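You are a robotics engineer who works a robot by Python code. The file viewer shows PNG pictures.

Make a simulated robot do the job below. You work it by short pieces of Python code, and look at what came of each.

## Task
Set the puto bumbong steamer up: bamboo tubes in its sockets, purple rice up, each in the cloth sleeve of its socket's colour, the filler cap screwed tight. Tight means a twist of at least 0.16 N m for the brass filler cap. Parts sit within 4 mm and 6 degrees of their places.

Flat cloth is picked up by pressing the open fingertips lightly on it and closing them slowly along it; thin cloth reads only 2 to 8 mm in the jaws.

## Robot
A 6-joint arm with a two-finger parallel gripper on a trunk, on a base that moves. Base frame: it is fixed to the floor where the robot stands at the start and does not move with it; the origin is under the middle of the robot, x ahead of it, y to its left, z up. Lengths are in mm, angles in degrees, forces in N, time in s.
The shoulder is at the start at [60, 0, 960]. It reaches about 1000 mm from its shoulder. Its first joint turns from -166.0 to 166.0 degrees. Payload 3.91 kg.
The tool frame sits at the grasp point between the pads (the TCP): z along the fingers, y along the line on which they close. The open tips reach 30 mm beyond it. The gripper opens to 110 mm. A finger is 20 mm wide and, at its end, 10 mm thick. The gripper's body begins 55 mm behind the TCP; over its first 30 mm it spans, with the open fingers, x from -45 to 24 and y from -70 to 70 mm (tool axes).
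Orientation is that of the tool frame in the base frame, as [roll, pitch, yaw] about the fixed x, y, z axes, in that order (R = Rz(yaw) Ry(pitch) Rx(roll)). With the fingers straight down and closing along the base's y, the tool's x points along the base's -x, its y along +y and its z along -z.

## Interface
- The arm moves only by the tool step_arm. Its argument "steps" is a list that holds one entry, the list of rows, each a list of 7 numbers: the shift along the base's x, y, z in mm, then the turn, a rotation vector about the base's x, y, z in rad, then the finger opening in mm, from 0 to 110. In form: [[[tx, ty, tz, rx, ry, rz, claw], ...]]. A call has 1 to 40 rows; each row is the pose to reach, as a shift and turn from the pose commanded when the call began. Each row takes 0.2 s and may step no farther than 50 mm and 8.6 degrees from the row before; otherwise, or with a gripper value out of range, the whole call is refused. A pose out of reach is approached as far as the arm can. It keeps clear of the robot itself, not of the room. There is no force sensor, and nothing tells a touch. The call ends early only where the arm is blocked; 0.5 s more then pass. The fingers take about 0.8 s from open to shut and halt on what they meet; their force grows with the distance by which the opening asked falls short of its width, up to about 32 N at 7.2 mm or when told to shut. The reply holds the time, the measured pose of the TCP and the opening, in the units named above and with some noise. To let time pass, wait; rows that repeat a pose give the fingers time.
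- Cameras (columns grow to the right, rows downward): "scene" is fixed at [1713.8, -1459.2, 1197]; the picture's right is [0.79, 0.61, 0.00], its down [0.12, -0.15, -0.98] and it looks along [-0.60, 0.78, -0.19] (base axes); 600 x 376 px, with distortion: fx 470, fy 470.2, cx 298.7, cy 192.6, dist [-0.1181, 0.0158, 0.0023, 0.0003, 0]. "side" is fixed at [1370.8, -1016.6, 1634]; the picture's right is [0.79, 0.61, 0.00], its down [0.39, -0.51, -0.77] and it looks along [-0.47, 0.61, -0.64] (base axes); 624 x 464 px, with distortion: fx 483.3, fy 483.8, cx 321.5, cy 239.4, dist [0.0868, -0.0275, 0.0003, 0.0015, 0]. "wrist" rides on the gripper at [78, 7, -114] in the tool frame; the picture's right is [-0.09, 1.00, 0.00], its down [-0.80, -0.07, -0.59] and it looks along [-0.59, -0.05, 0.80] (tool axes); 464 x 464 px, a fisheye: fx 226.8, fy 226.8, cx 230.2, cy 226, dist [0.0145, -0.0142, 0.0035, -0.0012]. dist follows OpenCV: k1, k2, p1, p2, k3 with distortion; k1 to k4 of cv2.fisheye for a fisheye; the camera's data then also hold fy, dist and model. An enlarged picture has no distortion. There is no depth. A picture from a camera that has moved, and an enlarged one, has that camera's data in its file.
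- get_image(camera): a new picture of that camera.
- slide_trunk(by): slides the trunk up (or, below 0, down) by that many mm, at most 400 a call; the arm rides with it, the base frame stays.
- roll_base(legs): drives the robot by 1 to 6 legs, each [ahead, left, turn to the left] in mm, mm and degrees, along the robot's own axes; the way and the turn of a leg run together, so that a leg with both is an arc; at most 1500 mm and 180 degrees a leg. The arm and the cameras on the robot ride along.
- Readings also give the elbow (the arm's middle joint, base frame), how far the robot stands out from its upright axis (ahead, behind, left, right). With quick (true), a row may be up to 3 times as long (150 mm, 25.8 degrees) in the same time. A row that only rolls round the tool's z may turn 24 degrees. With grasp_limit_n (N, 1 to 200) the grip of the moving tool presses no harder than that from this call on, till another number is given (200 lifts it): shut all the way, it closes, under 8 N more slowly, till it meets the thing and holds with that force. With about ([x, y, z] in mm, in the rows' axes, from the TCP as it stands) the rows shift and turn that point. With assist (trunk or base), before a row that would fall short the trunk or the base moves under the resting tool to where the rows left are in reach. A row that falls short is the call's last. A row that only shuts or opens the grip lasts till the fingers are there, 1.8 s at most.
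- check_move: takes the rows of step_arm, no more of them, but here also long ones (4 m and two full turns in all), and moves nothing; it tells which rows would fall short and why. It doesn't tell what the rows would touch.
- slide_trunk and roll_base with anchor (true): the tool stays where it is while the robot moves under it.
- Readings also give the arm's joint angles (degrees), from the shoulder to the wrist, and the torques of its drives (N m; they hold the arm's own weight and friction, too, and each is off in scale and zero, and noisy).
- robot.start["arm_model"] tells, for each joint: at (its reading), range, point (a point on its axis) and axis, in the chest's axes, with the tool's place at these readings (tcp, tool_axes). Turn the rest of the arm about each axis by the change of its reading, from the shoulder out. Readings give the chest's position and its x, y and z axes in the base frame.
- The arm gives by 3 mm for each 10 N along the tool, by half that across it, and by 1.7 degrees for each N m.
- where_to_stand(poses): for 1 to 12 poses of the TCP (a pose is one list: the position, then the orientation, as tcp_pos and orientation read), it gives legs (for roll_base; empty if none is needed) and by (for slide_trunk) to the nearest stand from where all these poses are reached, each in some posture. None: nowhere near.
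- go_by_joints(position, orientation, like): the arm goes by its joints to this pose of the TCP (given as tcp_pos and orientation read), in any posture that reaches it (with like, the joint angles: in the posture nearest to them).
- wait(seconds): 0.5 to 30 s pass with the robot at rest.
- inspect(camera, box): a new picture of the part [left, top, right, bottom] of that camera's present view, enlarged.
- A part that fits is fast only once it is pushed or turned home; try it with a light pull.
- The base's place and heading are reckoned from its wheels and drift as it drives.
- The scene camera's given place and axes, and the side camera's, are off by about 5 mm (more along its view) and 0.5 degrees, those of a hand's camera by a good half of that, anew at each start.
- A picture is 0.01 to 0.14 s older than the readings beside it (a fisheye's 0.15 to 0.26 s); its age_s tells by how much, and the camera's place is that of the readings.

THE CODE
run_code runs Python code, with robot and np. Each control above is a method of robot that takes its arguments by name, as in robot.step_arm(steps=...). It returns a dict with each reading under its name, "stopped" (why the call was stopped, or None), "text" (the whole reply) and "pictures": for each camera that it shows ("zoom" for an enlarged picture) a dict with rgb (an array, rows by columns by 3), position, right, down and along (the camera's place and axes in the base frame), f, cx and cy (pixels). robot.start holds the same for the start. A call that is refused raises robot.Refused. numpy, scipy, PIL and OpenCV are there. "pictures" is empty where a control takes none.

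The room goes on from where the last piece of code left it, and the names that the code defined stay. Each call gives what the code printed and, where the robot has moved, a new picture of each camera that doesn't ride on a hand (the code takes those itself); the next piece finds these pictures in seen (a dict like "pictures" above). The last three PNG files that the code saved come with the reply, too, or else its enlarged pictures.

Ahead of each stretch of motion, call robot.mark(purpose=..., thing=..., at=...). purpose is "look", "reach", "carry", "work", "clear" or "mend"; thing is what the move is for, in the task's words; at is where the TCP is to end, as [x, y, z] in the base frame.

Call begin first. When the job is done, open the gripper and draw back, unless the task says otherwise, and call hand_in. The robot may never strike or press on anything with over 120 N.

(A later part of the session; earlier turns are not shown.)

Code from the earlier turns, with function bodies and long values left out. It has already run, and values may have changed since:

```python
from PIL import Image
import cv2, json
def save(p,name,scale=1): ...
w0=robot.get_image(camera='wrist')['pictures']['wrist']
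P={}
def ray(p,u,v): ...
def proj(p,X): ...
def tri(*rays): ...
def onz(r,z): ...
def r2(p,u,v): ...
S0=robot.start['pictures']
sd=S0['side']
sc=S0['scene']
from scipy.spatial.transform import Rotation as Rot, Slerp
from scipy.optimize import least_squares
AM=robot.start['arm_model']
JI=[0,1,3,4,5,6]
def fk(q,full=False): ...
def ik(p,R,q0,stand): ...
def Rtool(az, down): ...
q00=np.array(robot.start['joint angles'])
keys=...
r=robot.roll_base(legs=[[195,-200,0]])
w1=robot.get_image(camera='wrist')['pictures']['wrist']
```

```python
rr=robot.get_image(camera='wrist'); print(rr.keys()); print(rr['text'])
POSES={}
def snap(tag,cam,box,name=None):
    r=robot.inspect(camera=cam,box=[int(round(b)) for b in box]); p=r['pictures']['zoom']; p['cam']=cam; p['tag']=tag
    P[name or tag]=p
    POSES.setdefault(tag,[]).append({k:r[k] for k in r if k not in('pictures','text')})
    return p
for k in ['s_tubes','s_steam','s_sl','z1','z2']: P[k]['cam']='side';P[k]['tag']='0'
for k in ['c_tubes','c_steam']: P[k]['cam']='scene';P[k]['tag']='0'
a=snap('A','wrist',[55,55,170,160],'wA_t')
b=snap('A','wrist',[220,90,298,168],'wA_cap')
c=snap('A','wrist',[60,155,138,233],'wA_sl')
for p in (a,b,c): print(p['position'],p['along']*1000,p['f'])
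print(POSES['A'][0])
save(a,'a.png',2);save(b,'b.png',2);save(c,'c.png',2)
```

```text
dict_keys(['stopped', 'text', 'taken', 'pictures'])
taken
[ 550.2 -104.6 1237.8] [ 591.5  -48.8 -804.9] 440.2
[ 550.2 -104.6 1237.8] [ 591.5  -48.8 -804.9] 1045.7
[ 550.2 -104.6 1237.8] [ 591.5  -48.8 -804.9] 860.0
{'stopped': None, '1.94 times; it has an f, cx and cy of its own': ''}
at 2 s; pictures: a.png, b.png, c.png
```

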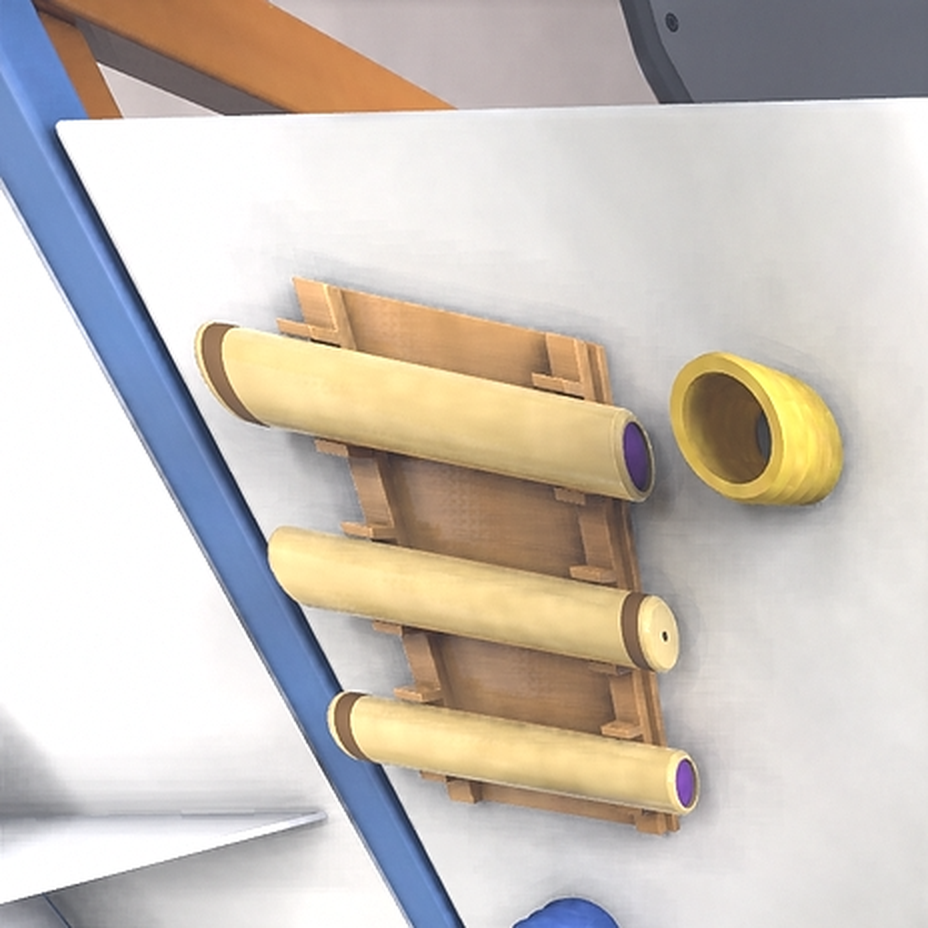

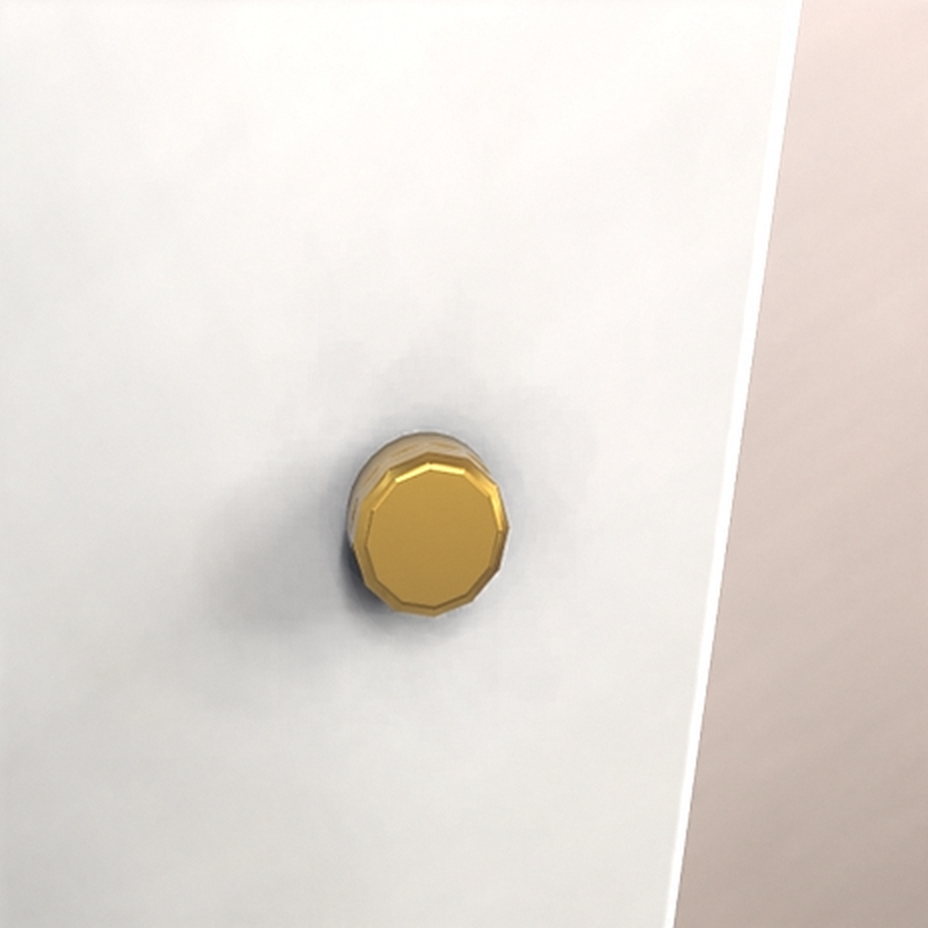

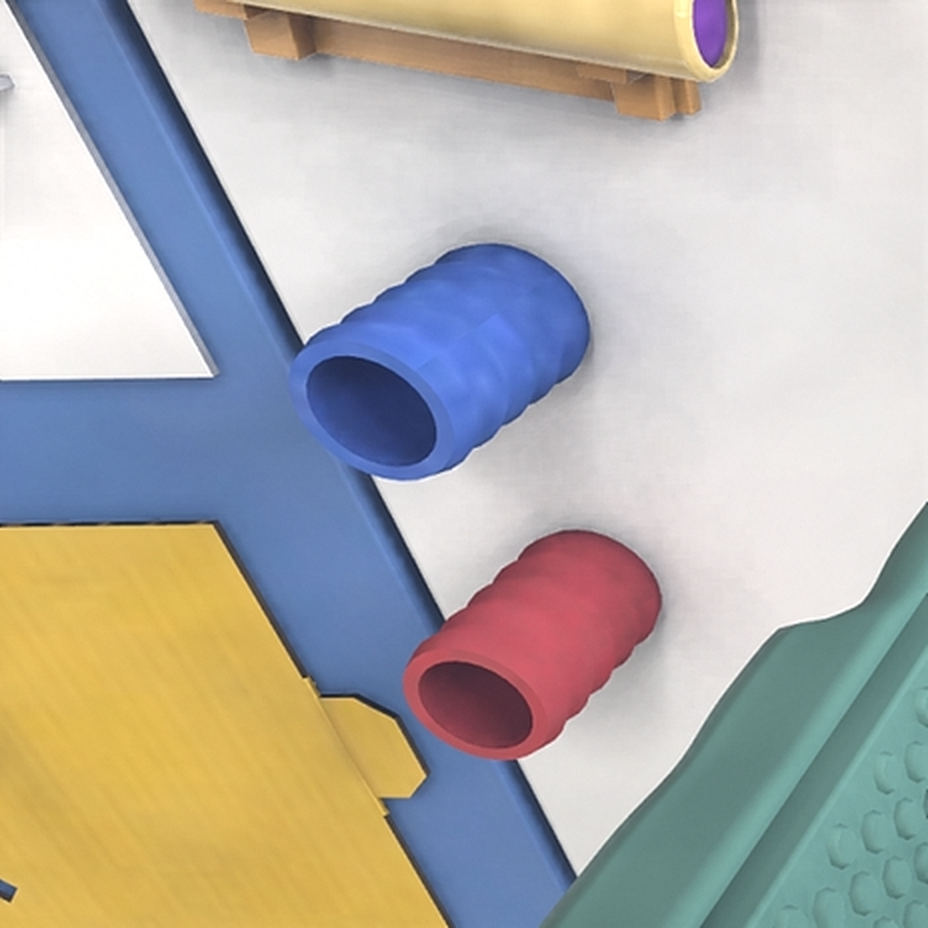

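```python
READ={'A':r}
a=snap('A','side',[255,45,359,122],'sA_f')
b=snap('A','scene',[240,80,340,143],'cA_f')
c=snap('A','wrist',[120,130,350,270],'wA_f')
save(a,'a.png',2);save(b,'b.png',2);save(c,'c.png',2)
d=snap('A','wrist',[150,175,255,260],'wA_st')
for k in ['sA_f','cA_f','wA_f']: print(P[k]['f'],P[k]['rgb'].shape)
```

```text
2914.4 (458, 624, 3)
2761.1 (377, 600, 3)
390.9 (464, 464, 3)
at 2 s; pictures: a.png, b.png, c.png
```

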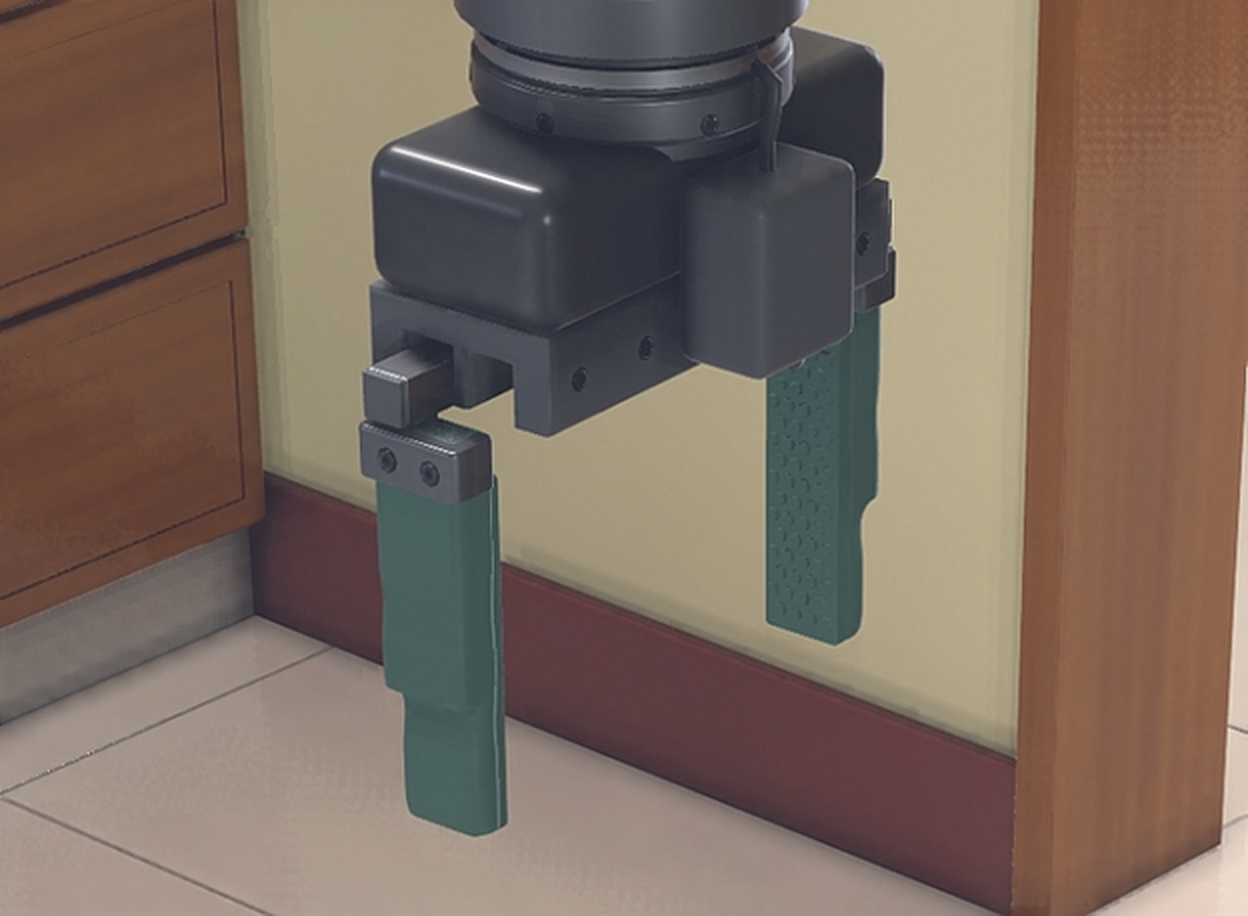

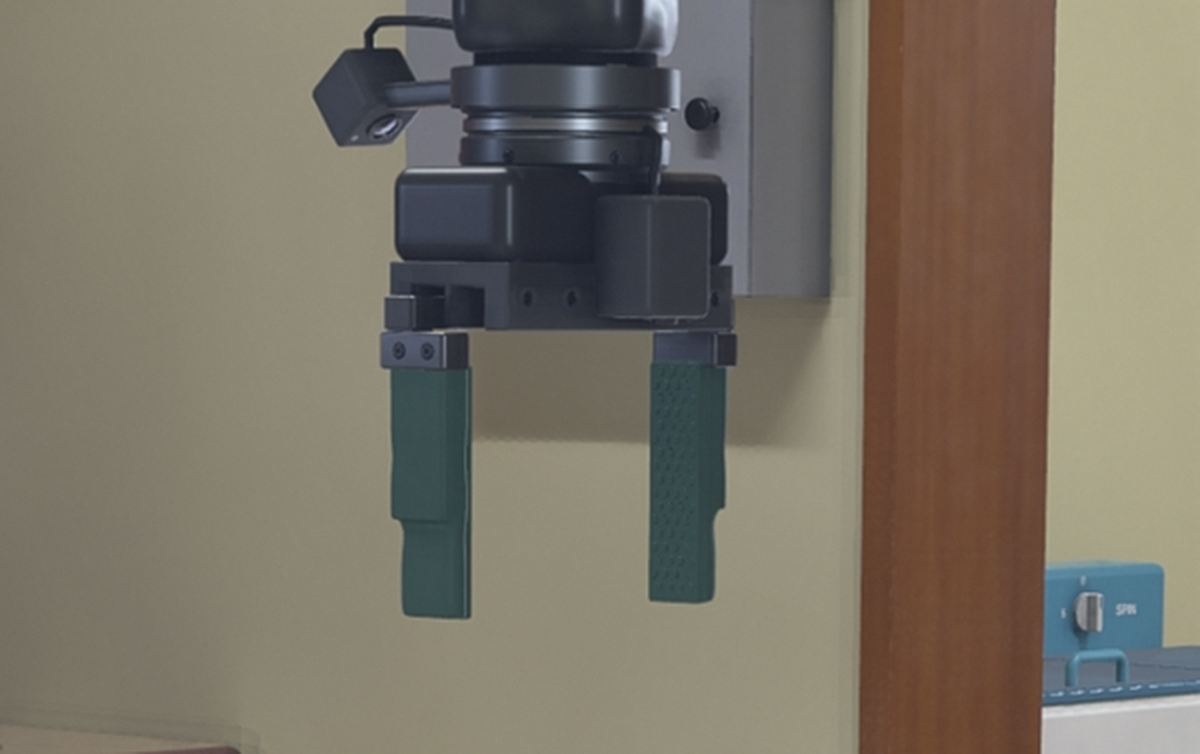

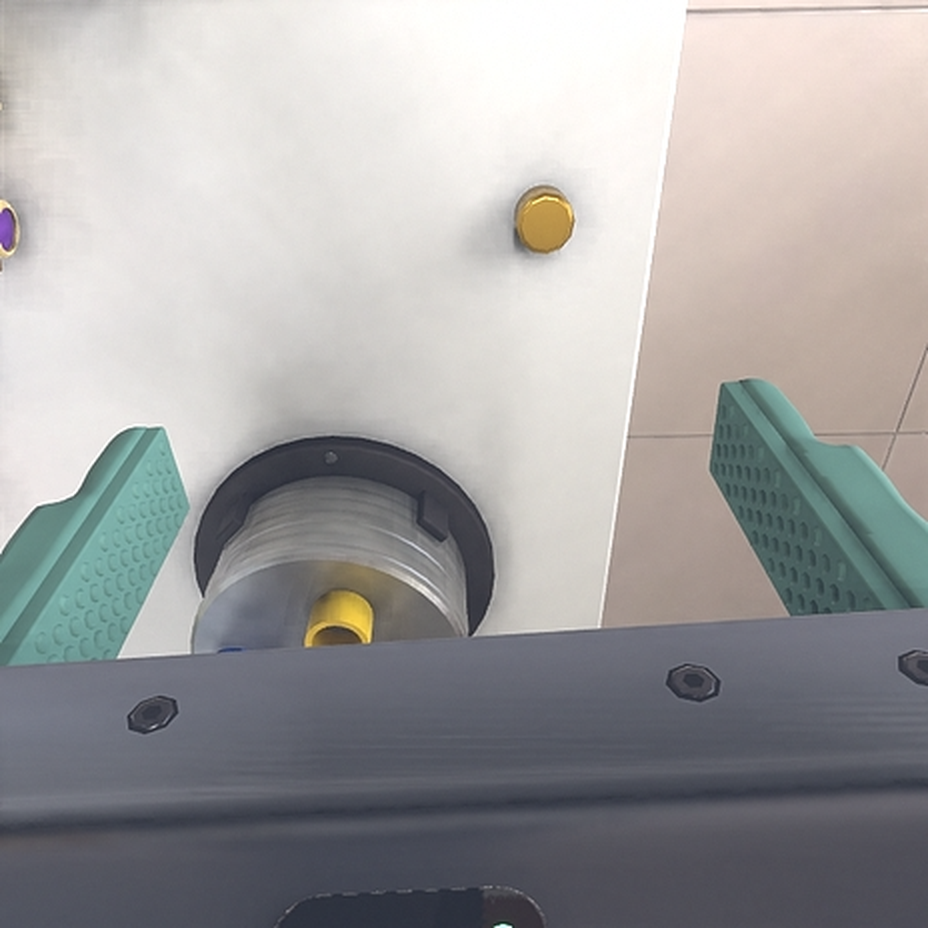

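```python
def Rof(o): return Rot.from_euler('xyz',o,degrees=True).as_matrix()
def axes(p): return np.stack([p['right'],p['down'],p['along']],1).astype(float)
def orth(M):
    U,_,V=np.linalg.svd(M);return U@V
Rm0=orth(Rof([180,0,180]).T@axes(w0)); tm0=np.array([78,7,-114.])
TOOL={}  # tag -> list of (pos,R,sig_p,sig_deg)
def addpose(tag,r,wpic=None):
    L=[(np.array(r['tcp_pos'],float),Rof(r['orientation']),0.7,0.15)]
    if wpic is not None:
        R=orth(axes(wpic))@Rm0.T
        L.append((np.array(wpic['position'])-R@tm0,R,0.8,0.15))
    TOOL[tag]=L
addpose('A',READ['A'],P['wA_t'])
OBS=[] # (pic, point name or tool-frame coords, u, v, sigma px)
def ob(pic,name,u,v,s=1.0,scale=2): OBS.append((pic,name,(u+.5)/scale-.5,(v+.5)/scale-.5,s))
g=55.1
ob('sA_f',(10,g,30),767,625);ob('sA_f',(-10,g,30),836,645);ob('sA_f',(-10,-g,30),507,824)
ob('cA_f',(10,g,30),649,600);ob('cA_f',(-10,g,30),698,603);ob('cA_f',(-10,-g,30),470,617)
ob('wA_f',(10,-g,30),162,428);ob('wA_f',(-10,-g,30),189,505);ob('wA_f',(10,g,30),721,383);ob('wA_f',(-10,g,30),710,468)
ob('s_steam','sockB',502,570);ob('c_steam','sockB',462,148)
ob('s_steam','sockY',550,310);ob('c_steam','sockY',496,88);ob('wA_f','sockY',337,640,2)
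ob('s_steam','sockR',908,494);ob('c_steam','sockR',754,133)
ob('s_steam','cap',183,128);ob('wA_cap','cap',434,538);ob('c_steam','cap',233,298,2)
ob('s_sl','slB',460,229);ob('c_tubes','slB',694,322);ob('wA_sl','slB',372,410)
ob('s_sl','slR',754,504);ob('c_tubes','slR',896,394);ob('wA_sl','slR',475,705)
ob('z1','slY',311,66,1,1);ob('c_tubes','slY',672,104);ob('wA_t','slY',728,427)
ob('s_tubes','t3b',336,733);ob('c_tubes','t3b',293,433)
ob('s_tubes','t2t',210,582);ob('c_tubes','t2t',194,383)
ob('s_sl','bc',157,821);ob('c_tubes','bc',455,662);ob('wA_sl','bc',216,375)
X0=dict(sockB=[881,-260,890],sockY=[840,-184,890],sockR=[931,-189,890],cap=[645,-50,772],slB=[696,-447,822],slR=[787,-466,822],slY=[500,-258,823],t3b=[580,-490,780],t2t=[519,-474,781],bc=[700,-540,755])
SOL={'side':np.zeros(6),'scene':np.zeros(6),'wrist':np.zeros(6)}
for k,v in X0.items(): SOL['p:'+k]=np.array(v,float)
def rv(v): return Rot.from_rotvec(np.radians(v)).as_matrix()
def toolpose(tag,S=None):
    S=S or SOL
    p,R,_,_=TOOL[tag][0]; d=S.get('t:'+tag,np.zeros(6))
    return p+d[:3],rv(d[3:])@R
def cal(p,S=None):
    S=S or SOL
    if isinstance(p,str): p=P[p]
    q={k:p[k] for k in('f','cx','cy','fy','dist','model','rgb') if k in p}
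    d=S[p['cam']]
    if p['cam']=='wrist':
        t,R=toolpose(p['tag'],S); pos=t+R@(tm0+d[:3]); A=R@rv(d[3:])@Rm0
    else:
        pos=np.array(p['position'])+d[:3]; A=rv(d[3:])@orth(axes(p))
    q.update(position=pos,right=A[:,0],down=A[:,1],along=A[:,2]); return q
EDG=[] # (pic, circle name, phi array, uv array, normals, sigma)
CIRC={} # name -> function(S)->(centre, e1, e2, radius)
EXTRA=[]
def resid(S,verbose=False):
    out=[]
    for c in('side','scene'): out+= [S[c][:3]/6,S[c][3:]/0.5]
    out+=[S['wrist'][:3]/3,S['wrist'][3:]/0.35]
    for tag,L in TOOL.items():
        t,R=toolpose(tag,S)
        for p_,R_,sp,sr in L: out+=[(t-p_)/sp,np.degrees(Rot.from_matrix(R@R_.T).as_rotvec())/sr]
    C={}
    for pic,name,u,v,s in OBS:
        if pic not in C: C[pic]=cal(pic,S)
        if isinstance(name,str): X=S['p:'+name]
        else:
            t,R=toolpose(P[pic]['tag'],S);X=t+R@np.array(name)
        e=proj(C[pic],X)[0]-[u,v]; out.append(e/s)
        if verbose and np.abs(e).max()>verbose: print(pic,name,e)
    for pic,name,phi,uv,nn,s in EDG:
        if pic not in C: C[pic]=cal(pic,S)
        e=((proj(C[pic],cpts(name,phi,S))-uv)*nn).sum(1); out.append(e/s/np.sqrt(len(e)/4))
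        if verbose: print(pic,name,len(e),'rms %.2f'%np.sqrt((e**2).mean()))
    for f in EXTRA: out.append(np.atleast_1d(f(S)))
    return np.concatenate(out)
def cpts(name,phi,S=None):
    c,e1,e2,r=CIRC[name](S or SOL); return c+r*(np.outer(np.cos(phi),e1)+np.outer(np.sin(phi),e2))
def solve(verbose=1.5,free=None):
    for tag in TOOL: SOL.setdefault('t:'+tag,np.zeros(6))
    ks=[k for k in SOL if free is None or k in free]; sz=[len(SOL[k]) for k in ks]; ix=np.r_[0,np.cumsum(sz)]
    un=lambda x:{**SOL,**{k:x[ix[i]:ix[i+1]] for i,k in enumerate(ks)}}
    s=least_squares(lambda x:resid(un(x)),np.concatenate([SOL[k] for k in ks]),loss='soft_l1',f_scale=2)
    SOL.update(un(s.x)); resid(SOL,verbose)
    cov=np.linalg.pinv(s.jac.T@s.jac); sg=np.sqrt(np.diag(cov))
    global SIG; SIG={k:sg[ix[i]:ix[i+1]] for i,k in enumerate(ks)}
    print('cost',round(s.cost,1))
np.set_printoptions(precision=2,suppress=True)
solve()
for k in SOL: print(k,SOL[k],SIG[k])
```

```text
sA_f (10, 55.1, 30) [-1.61 -1.06]
sA_f (-10, -55.1, 30) [ 1.87 -0.01]
cA_f (-10, -55.1, 30) [ 1.9 -0.1]
wA_f (10, -55.1, 30) [ 0.35 -2.05]
wA_f (-10, -55.1, 30) [0.57 1.85]
wA_f (-10, 55.1, 30) [-0.8   1.69]
wA_f sockY [0.95 3.16]
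cost 20.4
side [ 3.48  3.79 -0.95  0.08 -0.3   0.34] [3.7  3.79 3.98 0.18 0.23 0.15]
scene [-1.24 11.62 -2.56  0.52 -0.42 -0.1 ] [4.56 5.45 4.35 0.18 0.23 0.15]
wrist [-3.94 -0.07  0.22  0.3  -0.12 -0.14] [0.75 0.72 0.63 0.22 0.25 0.16]
p:sockB [ 893.37 -264.22  896.4 ] [1.58 2.03 1.56]
p:sockY [ 853.01 -189.62  896.45] [1.43 1.78 1.41]
p:sockR [ 942.82 -195.03  896.42] [1.58 2.16 1.68]
p:cap [658.81 -56.97 781.77] [1.41 1.47 1.54]
p:slB [ 712.95 -451.52  828.74] [1.72 1.73 1.65]
p:slR [ 803.04 -469.8   828.77] [1.8  1.91 1.72]
p:slY [ 515.   -262.16  828.99] [1.52 1.36 1.57]
p:t3b [ 598.11 -492.41  786.16] [2.29 2.   2.19]
p:t2t [ 538.51 -477.11  786.79] [2.41 2.01 2.28]
p:bc [ 724.61 -549.34  761.06] [2.1  2.06 2.11]
t:A [-0.18 -0.45  0.46 -0.13  0.01 -0.07] [0.53 0.56 0.57 0.11 0.1  0.11]
at 2 s; pictures: none, as the robot has not moved
```

```python
# finger corner dimensions free
SOL['fing']=np.array([9.5,0,30.])
def resid(S,verbose=False):
    out=[]
    for c in('side','scene'): out+= [S[c][:3]/6,S[c][3:]/0.5]
    out+=[S['wrist'][:3]/3,S['wrist'][3:]/0.35,(S['fing']-[10,0,30])/[1.5,0.7,0.5]]
    for tag,L in TOOL.items():
        t,R=toolpose(tag,S)
        for p_,R_,sp,sr in L: out+=[(t-p_)/sp,np.degrees(Rot.from_matrix(R@R_.T).as_rotvec())/sr]
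    C={}
    for pic,name,u,v,s in OBS:
        if pic not in C: C[pic]=cal(pic,S)
        if isinstance(name,str): X=S['p:'+name]
        else:
            t,R=toolpose(P[pic]['tag'],S);F=S['fing']
            X=t+R@np.array([np.sign(name[0])*F[0],name[1]+np.sign(name[1])*F[1],F[2]])
        e=proj(C[pic],X)[0]-[u,v]; out.append(e/s)
        if verbose and np.abs(e).max()>verbose: print(pic,name,e)
    for pic,name,phi,uv,nn,s in EDG:
        if pic not in C: C[pic]=cal(pic,S)
        e=((proj(C[pic],cpts(name,phi,S))-uv)*nn).sum(1); out.append(e/s/np.sqrt(len(e)/4))
        if verbose and np.sqrt((e**2).mean())>0.5: print(pic,name,len(e),'rms %.2f'%np.sqrt((e**2).mean()))
    for f in EXTRA: out.append(np.atleast_1d(f(S)))
    return np.concatenate(out)
solve()
print(SOL['fing'],SOL['wrist'],SOL['p:cap'])
c=cal('wA_cap'); zc=SOL['p:cap'][2]
for uv in [(430,463),(434,607),(365,545),(503,528),(468,467),(397,603)]:
    d=onz(r2(c,*uv),zc)-SOL['p:cap']; print(np.degrees(np.arctan2(d[1],d[0]))%30,np.hypot(d[0],d[1]))
for uv in [(433,617),(510,527),(353,546)]:
    d=onz(r2(c,*uv),zc-2)-SOL['p:cap']; print(np.degrees(np.arctan2(d[1],d[0]))%30,np.hypot(d[0],d[1]))

CMD={'p':np.array([628.4,-110.8,1123.8]),'R':Rtool(0.3,90),'g':110.}
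def rows_from(poses):
    return [list(map(float,np.r_[p-CMD['p'],Rot.from_matrix(R@CMD['R'].T).as_rotvec(),g])) for p,R,g in poses]
def ease(n,kind='both'):
    t=np.arange(1,n+1)/n
    tt=np.linspace(0,1,401); a=0.3
    v=np.ones_like(tt)
    if kind in('both','in'): v*=np.clip(tt/a,0,1)*0.9+0.1
    if kind in('both','out'): v*=np.clip((1-tt)/a,0,1)*0.9+0.1
    s=np.cumsum(v);s=(s-s[0])/(s[-1]-s[0]); return np.interp(t,tt,s)
def path(way,vmax=40,wmax=7.8,blend=0.12,nmin=1,start=None):
    # way: list of (p,R,g); corners are rounded, speed eased at both ends
    st=start or (CMD['p'],CMD['R'],CMD['g'])
    W=[st]+[(np.array(p,float),R,g) for p,R,g in way]
    L=[max(np.linalg.norm(W[i+1][0]-W[i][0])/vmax,np.degrees(Rot.from_matrix(W[i+1][1]@W[i][1].T).magnitude())/wmax,1e-3) for i in range(len(W)-1)]
    s=np.r_[0,np.cumsum(L)]; N=400; ss=np.linspace(0,s[-1],N)
    pp=np.stack([np.interp(ss,s,[w[0][k] for w in W]) for k in range(3)],1)
    gg=np.interp(ss,s,[w[2] for w in W])
    qq=Slerp(s,Rot.from_matrix([w[1] for w in W]))(np.clip(ss,0,s[-1])).as_quat()
    for i in range(1,N):
        if qq[i]@qq[i-1]<0: qq[i]=-qq[i]
    if len(W)>2:
        h=max(1,int(min(0.9,min(L)*0.45)/s[-1]*N))
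        def sm(a):
            ap=np.concatenate([2*a[0]-a[h:0:-1],a,2*a[-1]-a[-2:-h-2:-1]])
            k=np.ones(2*h+1)/(2*h+1); return np.stack([np.convolve(ap[:,j],k,'valid') for j in range(a.shape[1])],1)
        pp=sm(pp);qq=sm(qq)
    n=max(nmin,int(np.ceil(s[-1]*1.39)))
    out=[]
    for e in ease(n):
        x=e*(N-1);i=min(int(x),N-2);f=x-i
        out.append((pp[i]*(1-f)+pp[i+1]*f,Rot.from_quat(qq[i]*(1-f)+qq[i+1]*f).as_matrix(),float(gg[i]*(1-f)+gg[i+1]*f)))
    out[-1]=W[-1]
    return out
LOG=[]
def run(poses,show=True,**kw):
    for i in range(0,len(poses),40):
        ch=poses[i:i+40]
        r=robot.step_arm(steps=[rows_from(ch)],**kw)
        CMD.update(p=np.array(ch[-1][0],float),R=ch[-1][1],g=ch[-1][2])
        if r['stopped']: print('STOPPED',r['stopped']);print(r['text']);break
    e=np.array(r['tcp_pos'])-CMD['p']; er=np.degrees(Rot.from_matrix(Rof(r['orientation'])@CMD['R'].T).as_rotvec())
    LOG.append((dict(CMD),r))
    if show: print('t',r['t'],'tcp',r['tcp_pos'],'err',e,'rot err',er,'grip',r['grip_width'],'\n  q',r['joint angles'],'tau',r['joint torques'],'chest',r['chest position'],list(r['pictures']))
    return r
def chk(poses):
    r=robot.check_move(steps=[rows_from(poses[:40])]);print(r['text'])
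```

```text
wA_f sockY [0.53 2.62]
cost 8.4
[ 9.4   0.93 30.03] [-2.99  0.25 -1.73  0.31 -0.13 -0.02] [658.6  -56.68 780.81]
3.1899332791668087 14.180359653693245
29.821201423192544 13.499312946737424
0.8576610809747791 14.112708124198175
3.088561015444867 14.031633997653836
1.985275236528679 14.498193073910125
27.432711546030845 14.333047265657257
29.82425692779383 16.00564532585932
1.3694192256277944 15.707984323280824
2.3139888147792504 16.446742280224623
at 2 s; pictures: none, as the robot has not moved
```

```python
robot.mark(purpose='reach',thing='brass filler cap',at=[659,-57,792])
ps=path([((658.6,-56.7,845),Rtool(166,90),52)])
print(len(ps))
r=run(ps)
READ['B']=r
w=robot.get_image(camera='wrist')['pictures']['wrist'];w['cam']='wrist';w['tag']='B';P['wB']=w
addpose('B',r,w);SOL['t:B']=np.zeros(6)
def snapat(tag,cam,X,half,name,full=None):
    base=dict(seen[cam] if cam!='wrist' else (full or P['w'+tag])) if cam=='wrist' else dict(S0[cam])
    base['cam']=cam;base['tag']=tag
    u,v=proj(cal(base),X)[0]; H,Wd=base['rgb'].shape[:2]
    hx=half;hy=half*H/Wd
    u=np.clip(u,hx,Wd-hx);v=np.clip(v,hy,H-hy)
    return snap(tag,cam,[u-hx,v-hy,u+hx,v+hy],name)
a=snapat('B','wrist',[658.6,-56.7,800],75,'wB_f')
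b=snapat('B','side',[658.6,-56.7,805],52,'sB_f')
c=snapat('B','scene',[658.6,-56.7,810],50,'cB_f')
save(a,'a.png',2);save(b,'b.png',2);save(c,'c.png',2)
```

```text
30
t 9.3 tcp [659.3, -58.5, 845.4] err [ 0.7 -1.8  0.4] rot err [-0.07  0.12 -0.1 ] grip 51.9 
  q [-28.8, 34.5, 0.0, 101.1, -0.1, 44.4, -136.7] tau [-0.95, -18.85, 0.31, -4.72, -0.7, -0.09, 0.06] chest [201.4, -203.8, 960.7] []
at 9 s; pictures: scene, side, a.png, b.png, c.png
```

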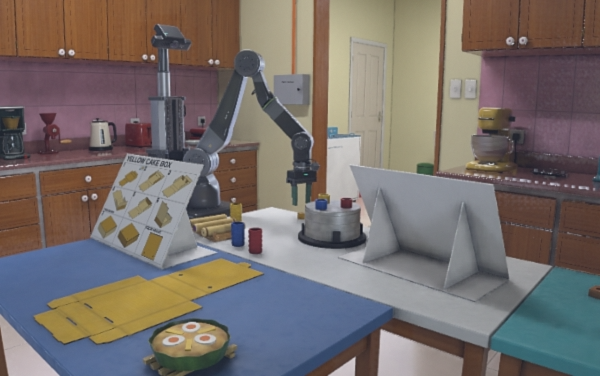

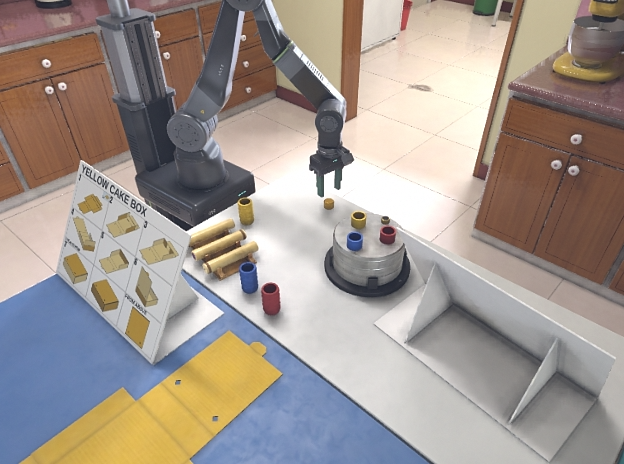

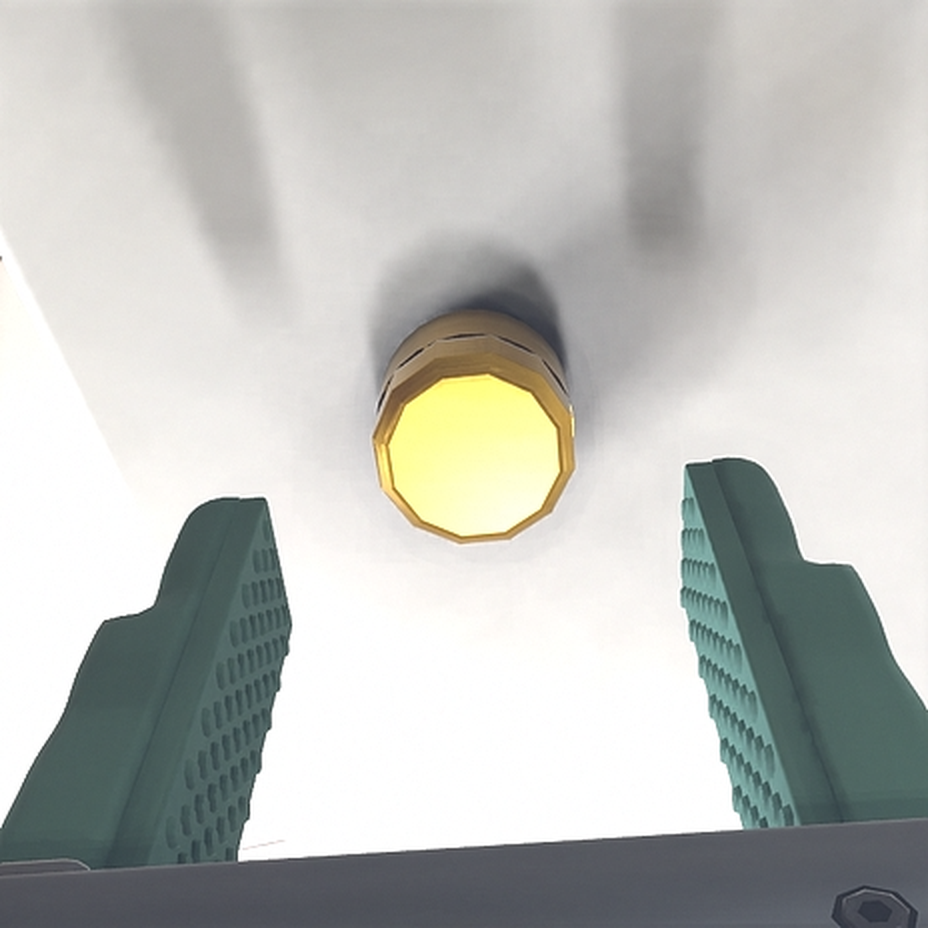

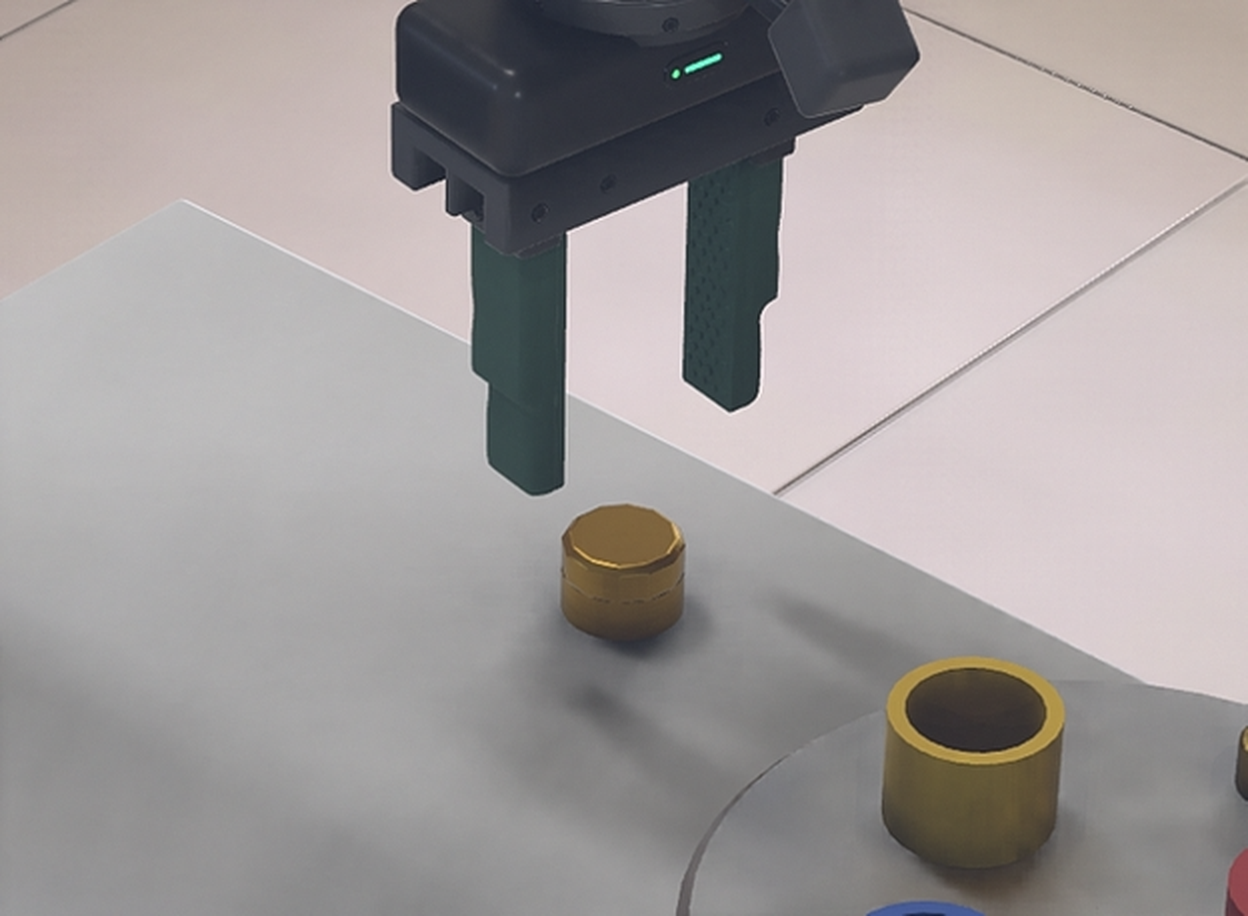

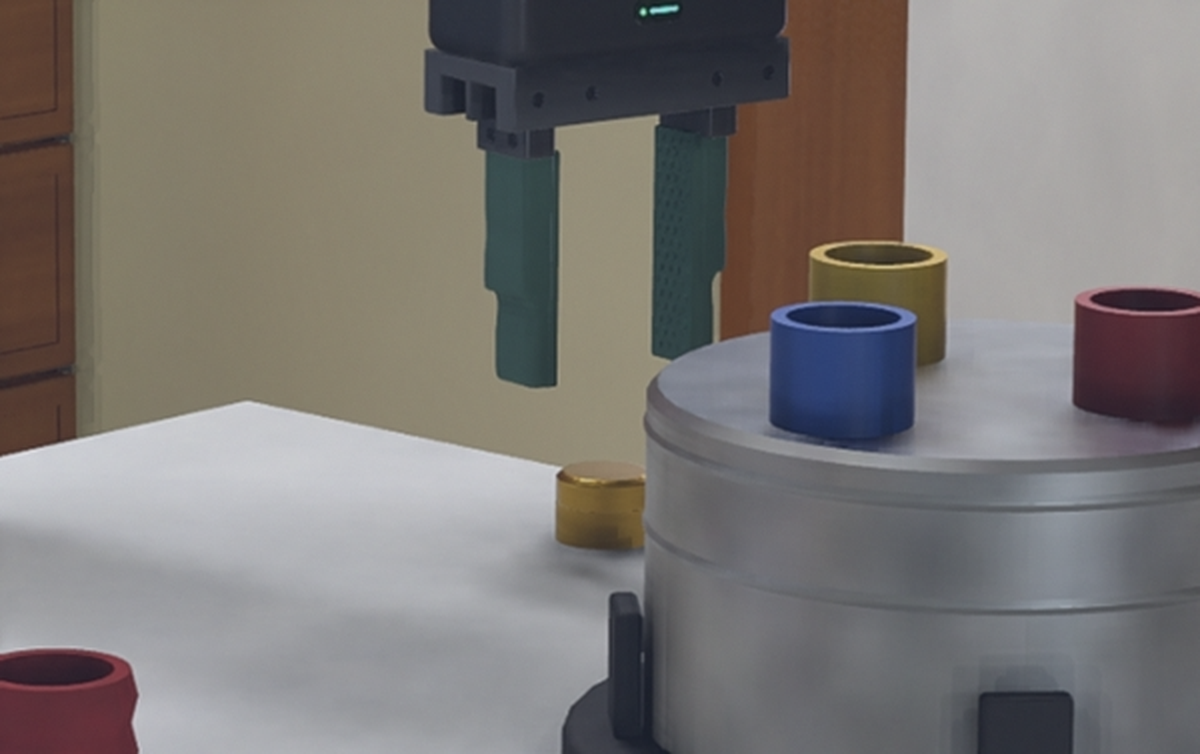

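```python
g=26.0
ob('sB_f',(-10,-g,30),683,376);ob('sB_f',(10,-g,30),731,412);ob('sB_f',(10,g,30),564,485)
ob('cB_f',(-10,-g,30),652,353);ob('cB_f',(10,g,30),557,385)
ob('wB_f',(10,-g,30),265,498);ob('wB_f',(-10,-g,30),291,627);ob('wB_f',(10,g,30),686,464);ob('wB_f',(-10,g,30),681,598)
ob('wB_f','cap',474,457);ob('sB_f','cap',623,535);ob('cB_f','cap',603,470,1.5)
ob('sB_f','tc',183,199);ob('cB_f','tc',247,401); SOL['p:tc']=np.array([440,25,757.])
TOOL['B'].append((CMD['p'].copy(),CMD['R'].copy(),1.2,0.25))
solve()
from scipy.ndimage import map_coordinates, gaussian_filter
def detect(pic,name,rng=3.0,n=48,arc=None,s=0.5,minc=6,sign=0,off=(0,0)):
    global EDG
    c=cal(pic); phi=np.linspace(0,2*np.pi,n,endpoint=False) if arc is None else np.radians(np.linspace(arc[0],arc[1],n))
    uv=proj(c,cpts(name,phi))+off; t=proj(c,cpts(name,phi+0.01))-proj(c,cpts(name,phi-0.01)); t/=np.linalg.norm(t,axis=1)[:,None]
    nn=np.stack([t[:,1],-t[:,0]],1); cen=proj(c,CIRC[name](SOL)[0])[0]+off
    nn*=np.sign(((uv-cen)*nn).sum(1))[:,None]
    im=gaussian_filter(c['rgb'].astype(float),(0.7,0.7,0)); d=np.arange(-rng,rng+.01,0.1)
    keep=[];pts=[]
    for i in range(len(phi)):
        q=uv[i]+np.outer(d,nn[i])
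        if q.min()<2 or q[:,0].max()>im.shape[1]-3 or q[:,1].max()>im.shape[0]-3: continue
        gr=np.stack([map_coordinates(im[...,k],(q+.5*nn[i])[:,::-1].T,order=1)-map_coordinates(im[...,k],(q-.5*nn[i])[:,::-1].T,order=1) for k in range(3)],1)
        m=np.linalg.norm(gr,axis=1) if sign==0 else sign*gr.sum(1)/1.7
        j=m.argmax()
        if 0<j<len(d)-1 and m[j]>minc:
            wv=np.clip(m-0.75*m[j],0,None)*(np.abs(d-d[j])<1.2); keep.append(i);pts.append((q*wv[:,None]).sum(0)/wv.sum())
    EDG=[e for e in EDG if not(e[0]==pic and e[1]==name)]
    if len(keep)>5: EDG.append((pic,name,phi[keep],np.array(pts),nn[keep],s))
    return len(keep)
ex,ey,ez=np.eye(3)
def hc(name,pt,rad,dz=None):
    CIRC[name]=lambda S:(S['p:'+pt]+(ez*S[dz][0] if dz else 0),ex,ey,S[rad][0])
SOL['r_si']=np.array([16.5]);SOL['r_so']=np.array([20.8]);SOL['r_li']=np.array([16.8])
for k in 'BYR': hc('si'+k,'sock'+k,'r_si');hc('so'+k,'sock'+k,'r_so');hc('li'+k,'sl'+k,'r_li')
def draw(pic,items,fn,scale=2):
    c=cal(pic); im=np.array(Image.fromarray(c['rgb']).resize((c['rgb'].shape[1]*scale,c['rgb'].shape[0]*scale),Image.LANCZOS))
    for it in items:
        X=cpts(it,np.linspace(0,2*np.pi,40,endpoint=False)) if isinstance(it,str) else np.atleast_2d(it)
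        for u,v in (proj(c,X)+.5)*scale-.5:
            if abs(u)<5000 and abs(v)<5000: cv2.circle(im,(int(round(u*16)),int(round(v*16))),20,(0,255,0),-1,cv2.LINE_AA,4)
    Image.fromarray(im).save(fn)
def alldet():
    for k in 'BYR':
        detect('s_steam','si'+k,sign=1);detect('s_steam','so'+k,rng=2.5);detect('c_steam','si'+k,rng=2,sign=1);detect('c_tubes','li'+k,rng=2,sign=1)
    for k in 'BR': detect('s_sl','li'+k,sign=1);detect('wA_sl','li'+k,sign=1)
    detect('z1','liY',sign=1);detect('wA_t','liY',sign=1)
for _ in range(2): alldet();solve()
for k in SOL: print(k,SOL[k],SIG[k])
draw('s_steam',['siB','siY','siR','soB','soY','soR'],'a.png');draw('c_steam',['siB','siY','siR','soB','soY','soR'],'b.png')
```

```text
wA_f sockY [0.45 2.8 ]
cost 14.0
wA_f sockY [0.57 2.15]
c_tubes liB 35 rms 0.90
s_steam soY 9 rms 1.15
c_tubes liR 38 rms 1.27
cost 48.3
wA_f sockY [0.23 2.55]
s_steam soB 43 rms 0.75
c_tubes liB 47 rms 0.51
s_steam soY 35 rms 0.60
s_steam soR 38 rms 0.79
c_tubes liR 43 rms 0.99
wA_t liY 48 rms 0.51
cost 41.2
side [ 3.78 -0.52 -3.21  0.16 -0.12  0.18] [2.89 3.09 2.87 0.12 0.13 0.13]
scene [-3.64  8.8  -5.04  0.49 -0.21 -0.24] [3.73 3.79 3.11 0.1  0.12 0.13]
wrist [-2.74  0.06 -2.02  0.27 -0.09 -0.06] [0.61 0.45 0.8  0.14 0.16 0.12]
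p:sockB [ 892.97 -265.52  895.83] [0.9  1.14 0.93]
p:sockY [ 852.85 -190.82  896.12] [0.79 1.   0.87]
p:sockR [ 942.76 -196.67  895.93] [0.92 1.22 0.98]
p:cap [657.83 -56.51 781.57] [0.56 0.56 0.91]
p:slB [ 712.45 -453.1   829.38] [1.01 1.05 0.98]
p:slR [ 802.46 -471.48  829.3 ] [1.11 1.18 1.03]
p:slY [ 513.79 -262.73  829.93] [0.75 0.7  0.87]
p:t3b [ 597.55 -493.66  787.41] [1.56 1.36 1.39]
p:t2t [ 538.   -478.19  788.23] [1.65 1.38 1.43]
p:bc [ 723.65 -550.8   761.77] [1.31 1.29 1.23]
t:A [-0.3  -0.36  0.74 -0.15 -0.   -0.01] [0.48 0.49 0.51 0.1  0.1  0.1 ]
fing [ 9.61  0.98 30.  ] [0.12 0.17 0.49]
t:B [-0.38  0.72 -0.52  0.03 -0.02  0.  ] [0.47 0.49 0.46 0.1  0.1  0.1 ]
p:tc [440.68  21.97 759.7 ] [2.05 2.29 1.57]
r_si [15.05] [0.08]
r_so [19.1] [0.09]
r_li [15.31] [0.06]
at 9 s; pictures: a.png, b.png
```

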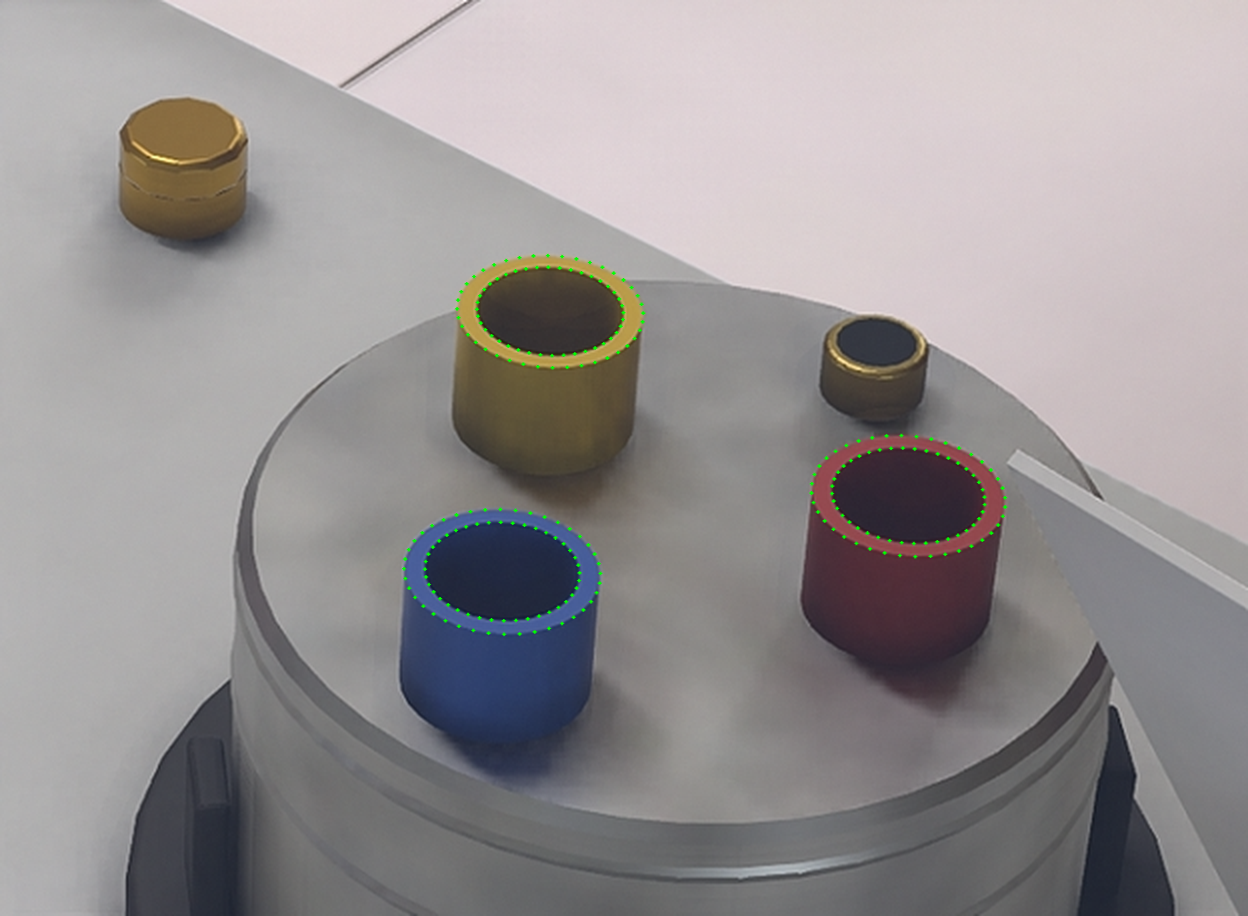

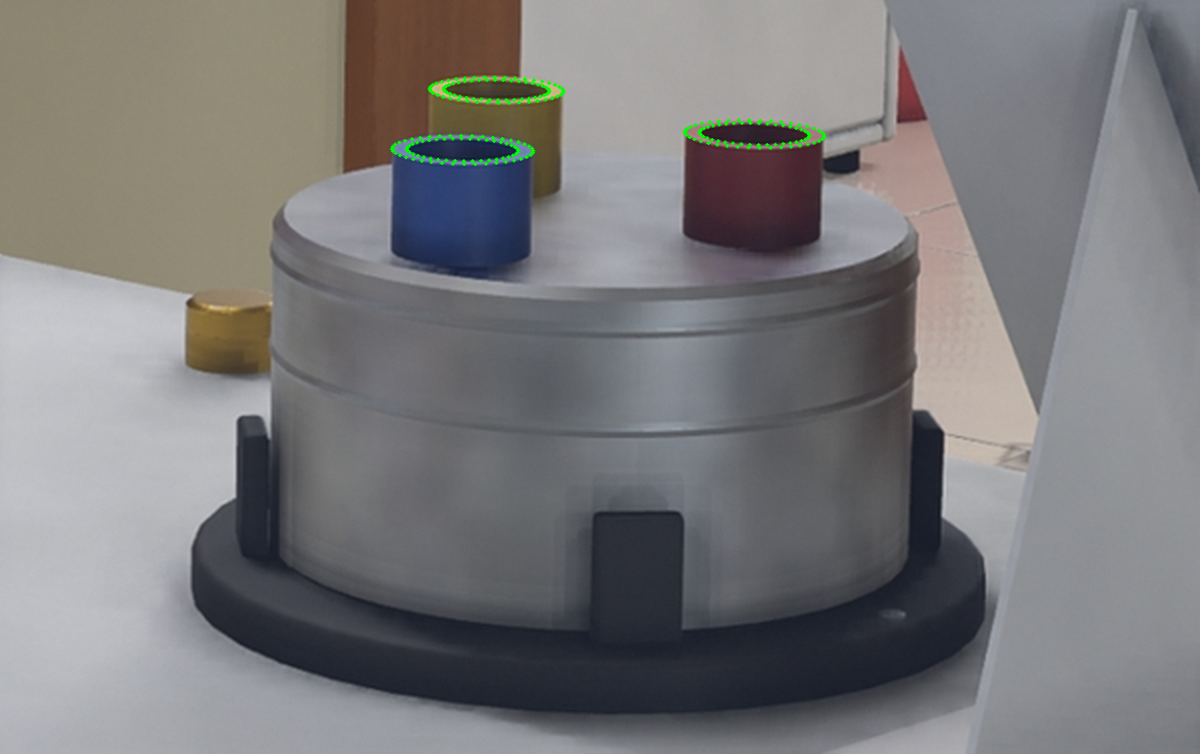

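```python
c=cal('s_steam'); cs=cal('c_steam')
def zfront(c,cen,rad,u,v):
    # height of the point on the camera-facing side of a vertical cylinder
    o,d=r2(c,u,v); dd=d[:2];oo=o[:2]-cen[:2]
    A=dd@dd;B=2*oo@dd;C=oo@oo-rad**2; t=(-B-np.sqrt(max(B*B-4*A*C,0)))/(2*A); return o+d*t
print(zfront(c,SOL['p:sockB'],19,497,741),zfront(c,SOL['p:sockY'],19,545,474),zfront(c,SOL['p:sockR'],19,897,666))
print(zfront(cs,SOL['p:sockB'],19,461,269),zfront(cs,SOL['p:sockR'],19,752,250))
print('cap bottom',zfront(c,SOL['p:cap'],15.5,183,239))
n1=snap('0','side',[372,208,398,232],'s_neck'); print(n1['f'])
save(n1,'a.png',2)
for z in (876,878,880,882):
    X=onz(r2(c,875,341),z); print(z,X,zfront(c,X,11,872,421),[np.linalg.norm((X-SOL['p:sock'+k])[:2]).round(1) for k in 'BYR'], np.linalg.norm(onz(r2(c,837,341),z)-X),np.linalg.norm(onz(r2(c,821,348),z-1)-X))
cen=np.mean([SOL['p:sock'+k] for k in 'BYR'],0);print(cen,[np.linalg.norm(cen-SOL['p:sock'+k]) for k in 'BYR'])
```

```text
[ 904.15 -280.88  868.34] [ 864.04 -206.17  868.27] [ 953.19 -212.56  867.56]
[ 903.97 -281.01  866.96] [ 952.97 -212.7   867.32]
cap bottom [667.48 -68.64 759.09]
7494.2
876 [ 898.3  -134.74  876.  ] [ 904.56 -143.79  863.28] [np.float64(130.9), np.float64(72.2), np.float64(76.2)] 7.980669760680987 11.465427352580942
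878 [ 899.56 -137.08  878.  ] [ 905.81 -146.13  865.34] [np.float64(128.6), np.float64(71.2), np.float64(73.6)] 7.9595230113577164 11.43439006099888
880 [ 900.82 -139.42  880.  ] [ 907.07 -148.47  867.4 ] [np.float64(126.3), np.float64(70.3), np.float64(71.0)] 7.9383762620346054 11.403354429043858
882 [ 902.08 -141.75  882.  ] [ 908.33 -150.8   869.45] [np.float64(124.1), np.float64(69.5), np.float64(68.3)] 7.9172295127115655 11.37232047030318
[ 896.19 -217.67  895.96] [np.float64(47.95756786932217), np.float64(50.98984931247445), np.float64(51.08569913378273)]
at 9 s; pictures: a.png
```

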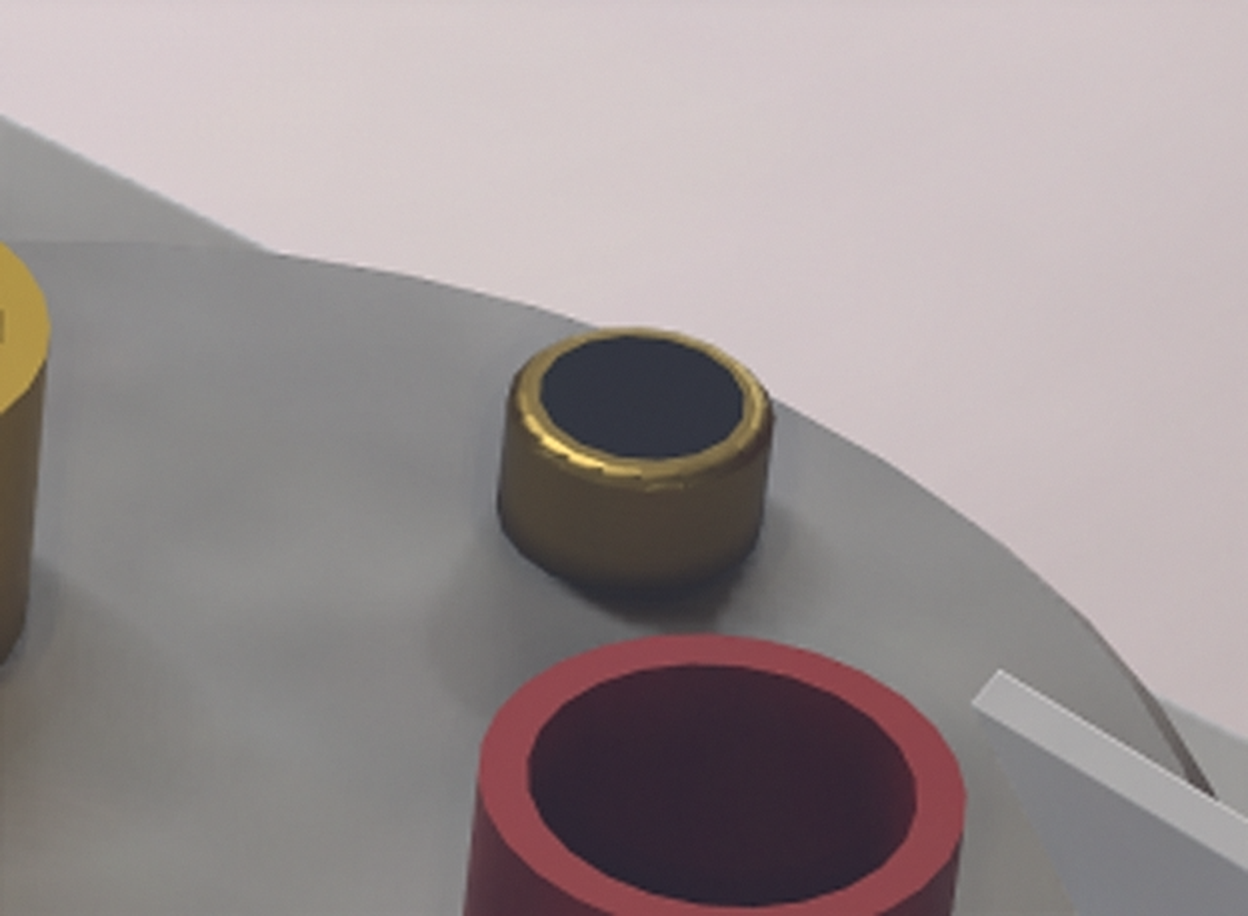

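```python
Rc=Rtool(166,90)
r=run(path([((657.6,-55.6,795),Rc,46)],vmax=16))
r=run([(CMD['p'],Rc,0.)],grasp_limit_n=24)
def station(tag,r):
    READ[tag]=r
    w=robot.get_image(camera='wrist')['pictures']['wrist'];w['cam']='wrist';w['tag']=tag;P['w'+tag]=w
    addpose(tag,r,w);SOL['t:'+tag]=np.zeros(6);CM[tag]=dict(CMD)
    return w
CM={}
station('C',r)
a=snapat('C','wrist',[658,-56,775],60,'wC_f')
b=snapat('C','side',[658,-56,790],52,'sC_f')
save(a,'a.png',2);save(b,'b.png',2)
```

```text
t 10.8 tcp [659.0, -56.8, 796.5] err [ 1.4 -1.2  1.5] rot err [-0.17  0.15 -0.1 ] grip 45.5 
  q [-29.0, 40.6, 0.0, 102.4, 0.0, 37.2, -136.5] tau [-1.1, -19.78, 0.34, -4.18, -0.57, -0.09, 0.08] chest [199.8, -204.6, 960.1] []
t 11.9 tcp [658.4, -56.7, 796.7] err [ 0.8 -1.1  1.7] rot err [-0.02 -0.1  -0.1 ] grip 30.6 
  q [-29.0, 40.5, 0.0, 102.6, 0.0, 36.8, -136.6] tau [-0.66, -19.05, 0.39, -3.58, -0.55, 0.16, 0.05] chest [199.7, -204.6, 960.1] []
at 12 s; pictures: scene, side, a.png, b.png
```

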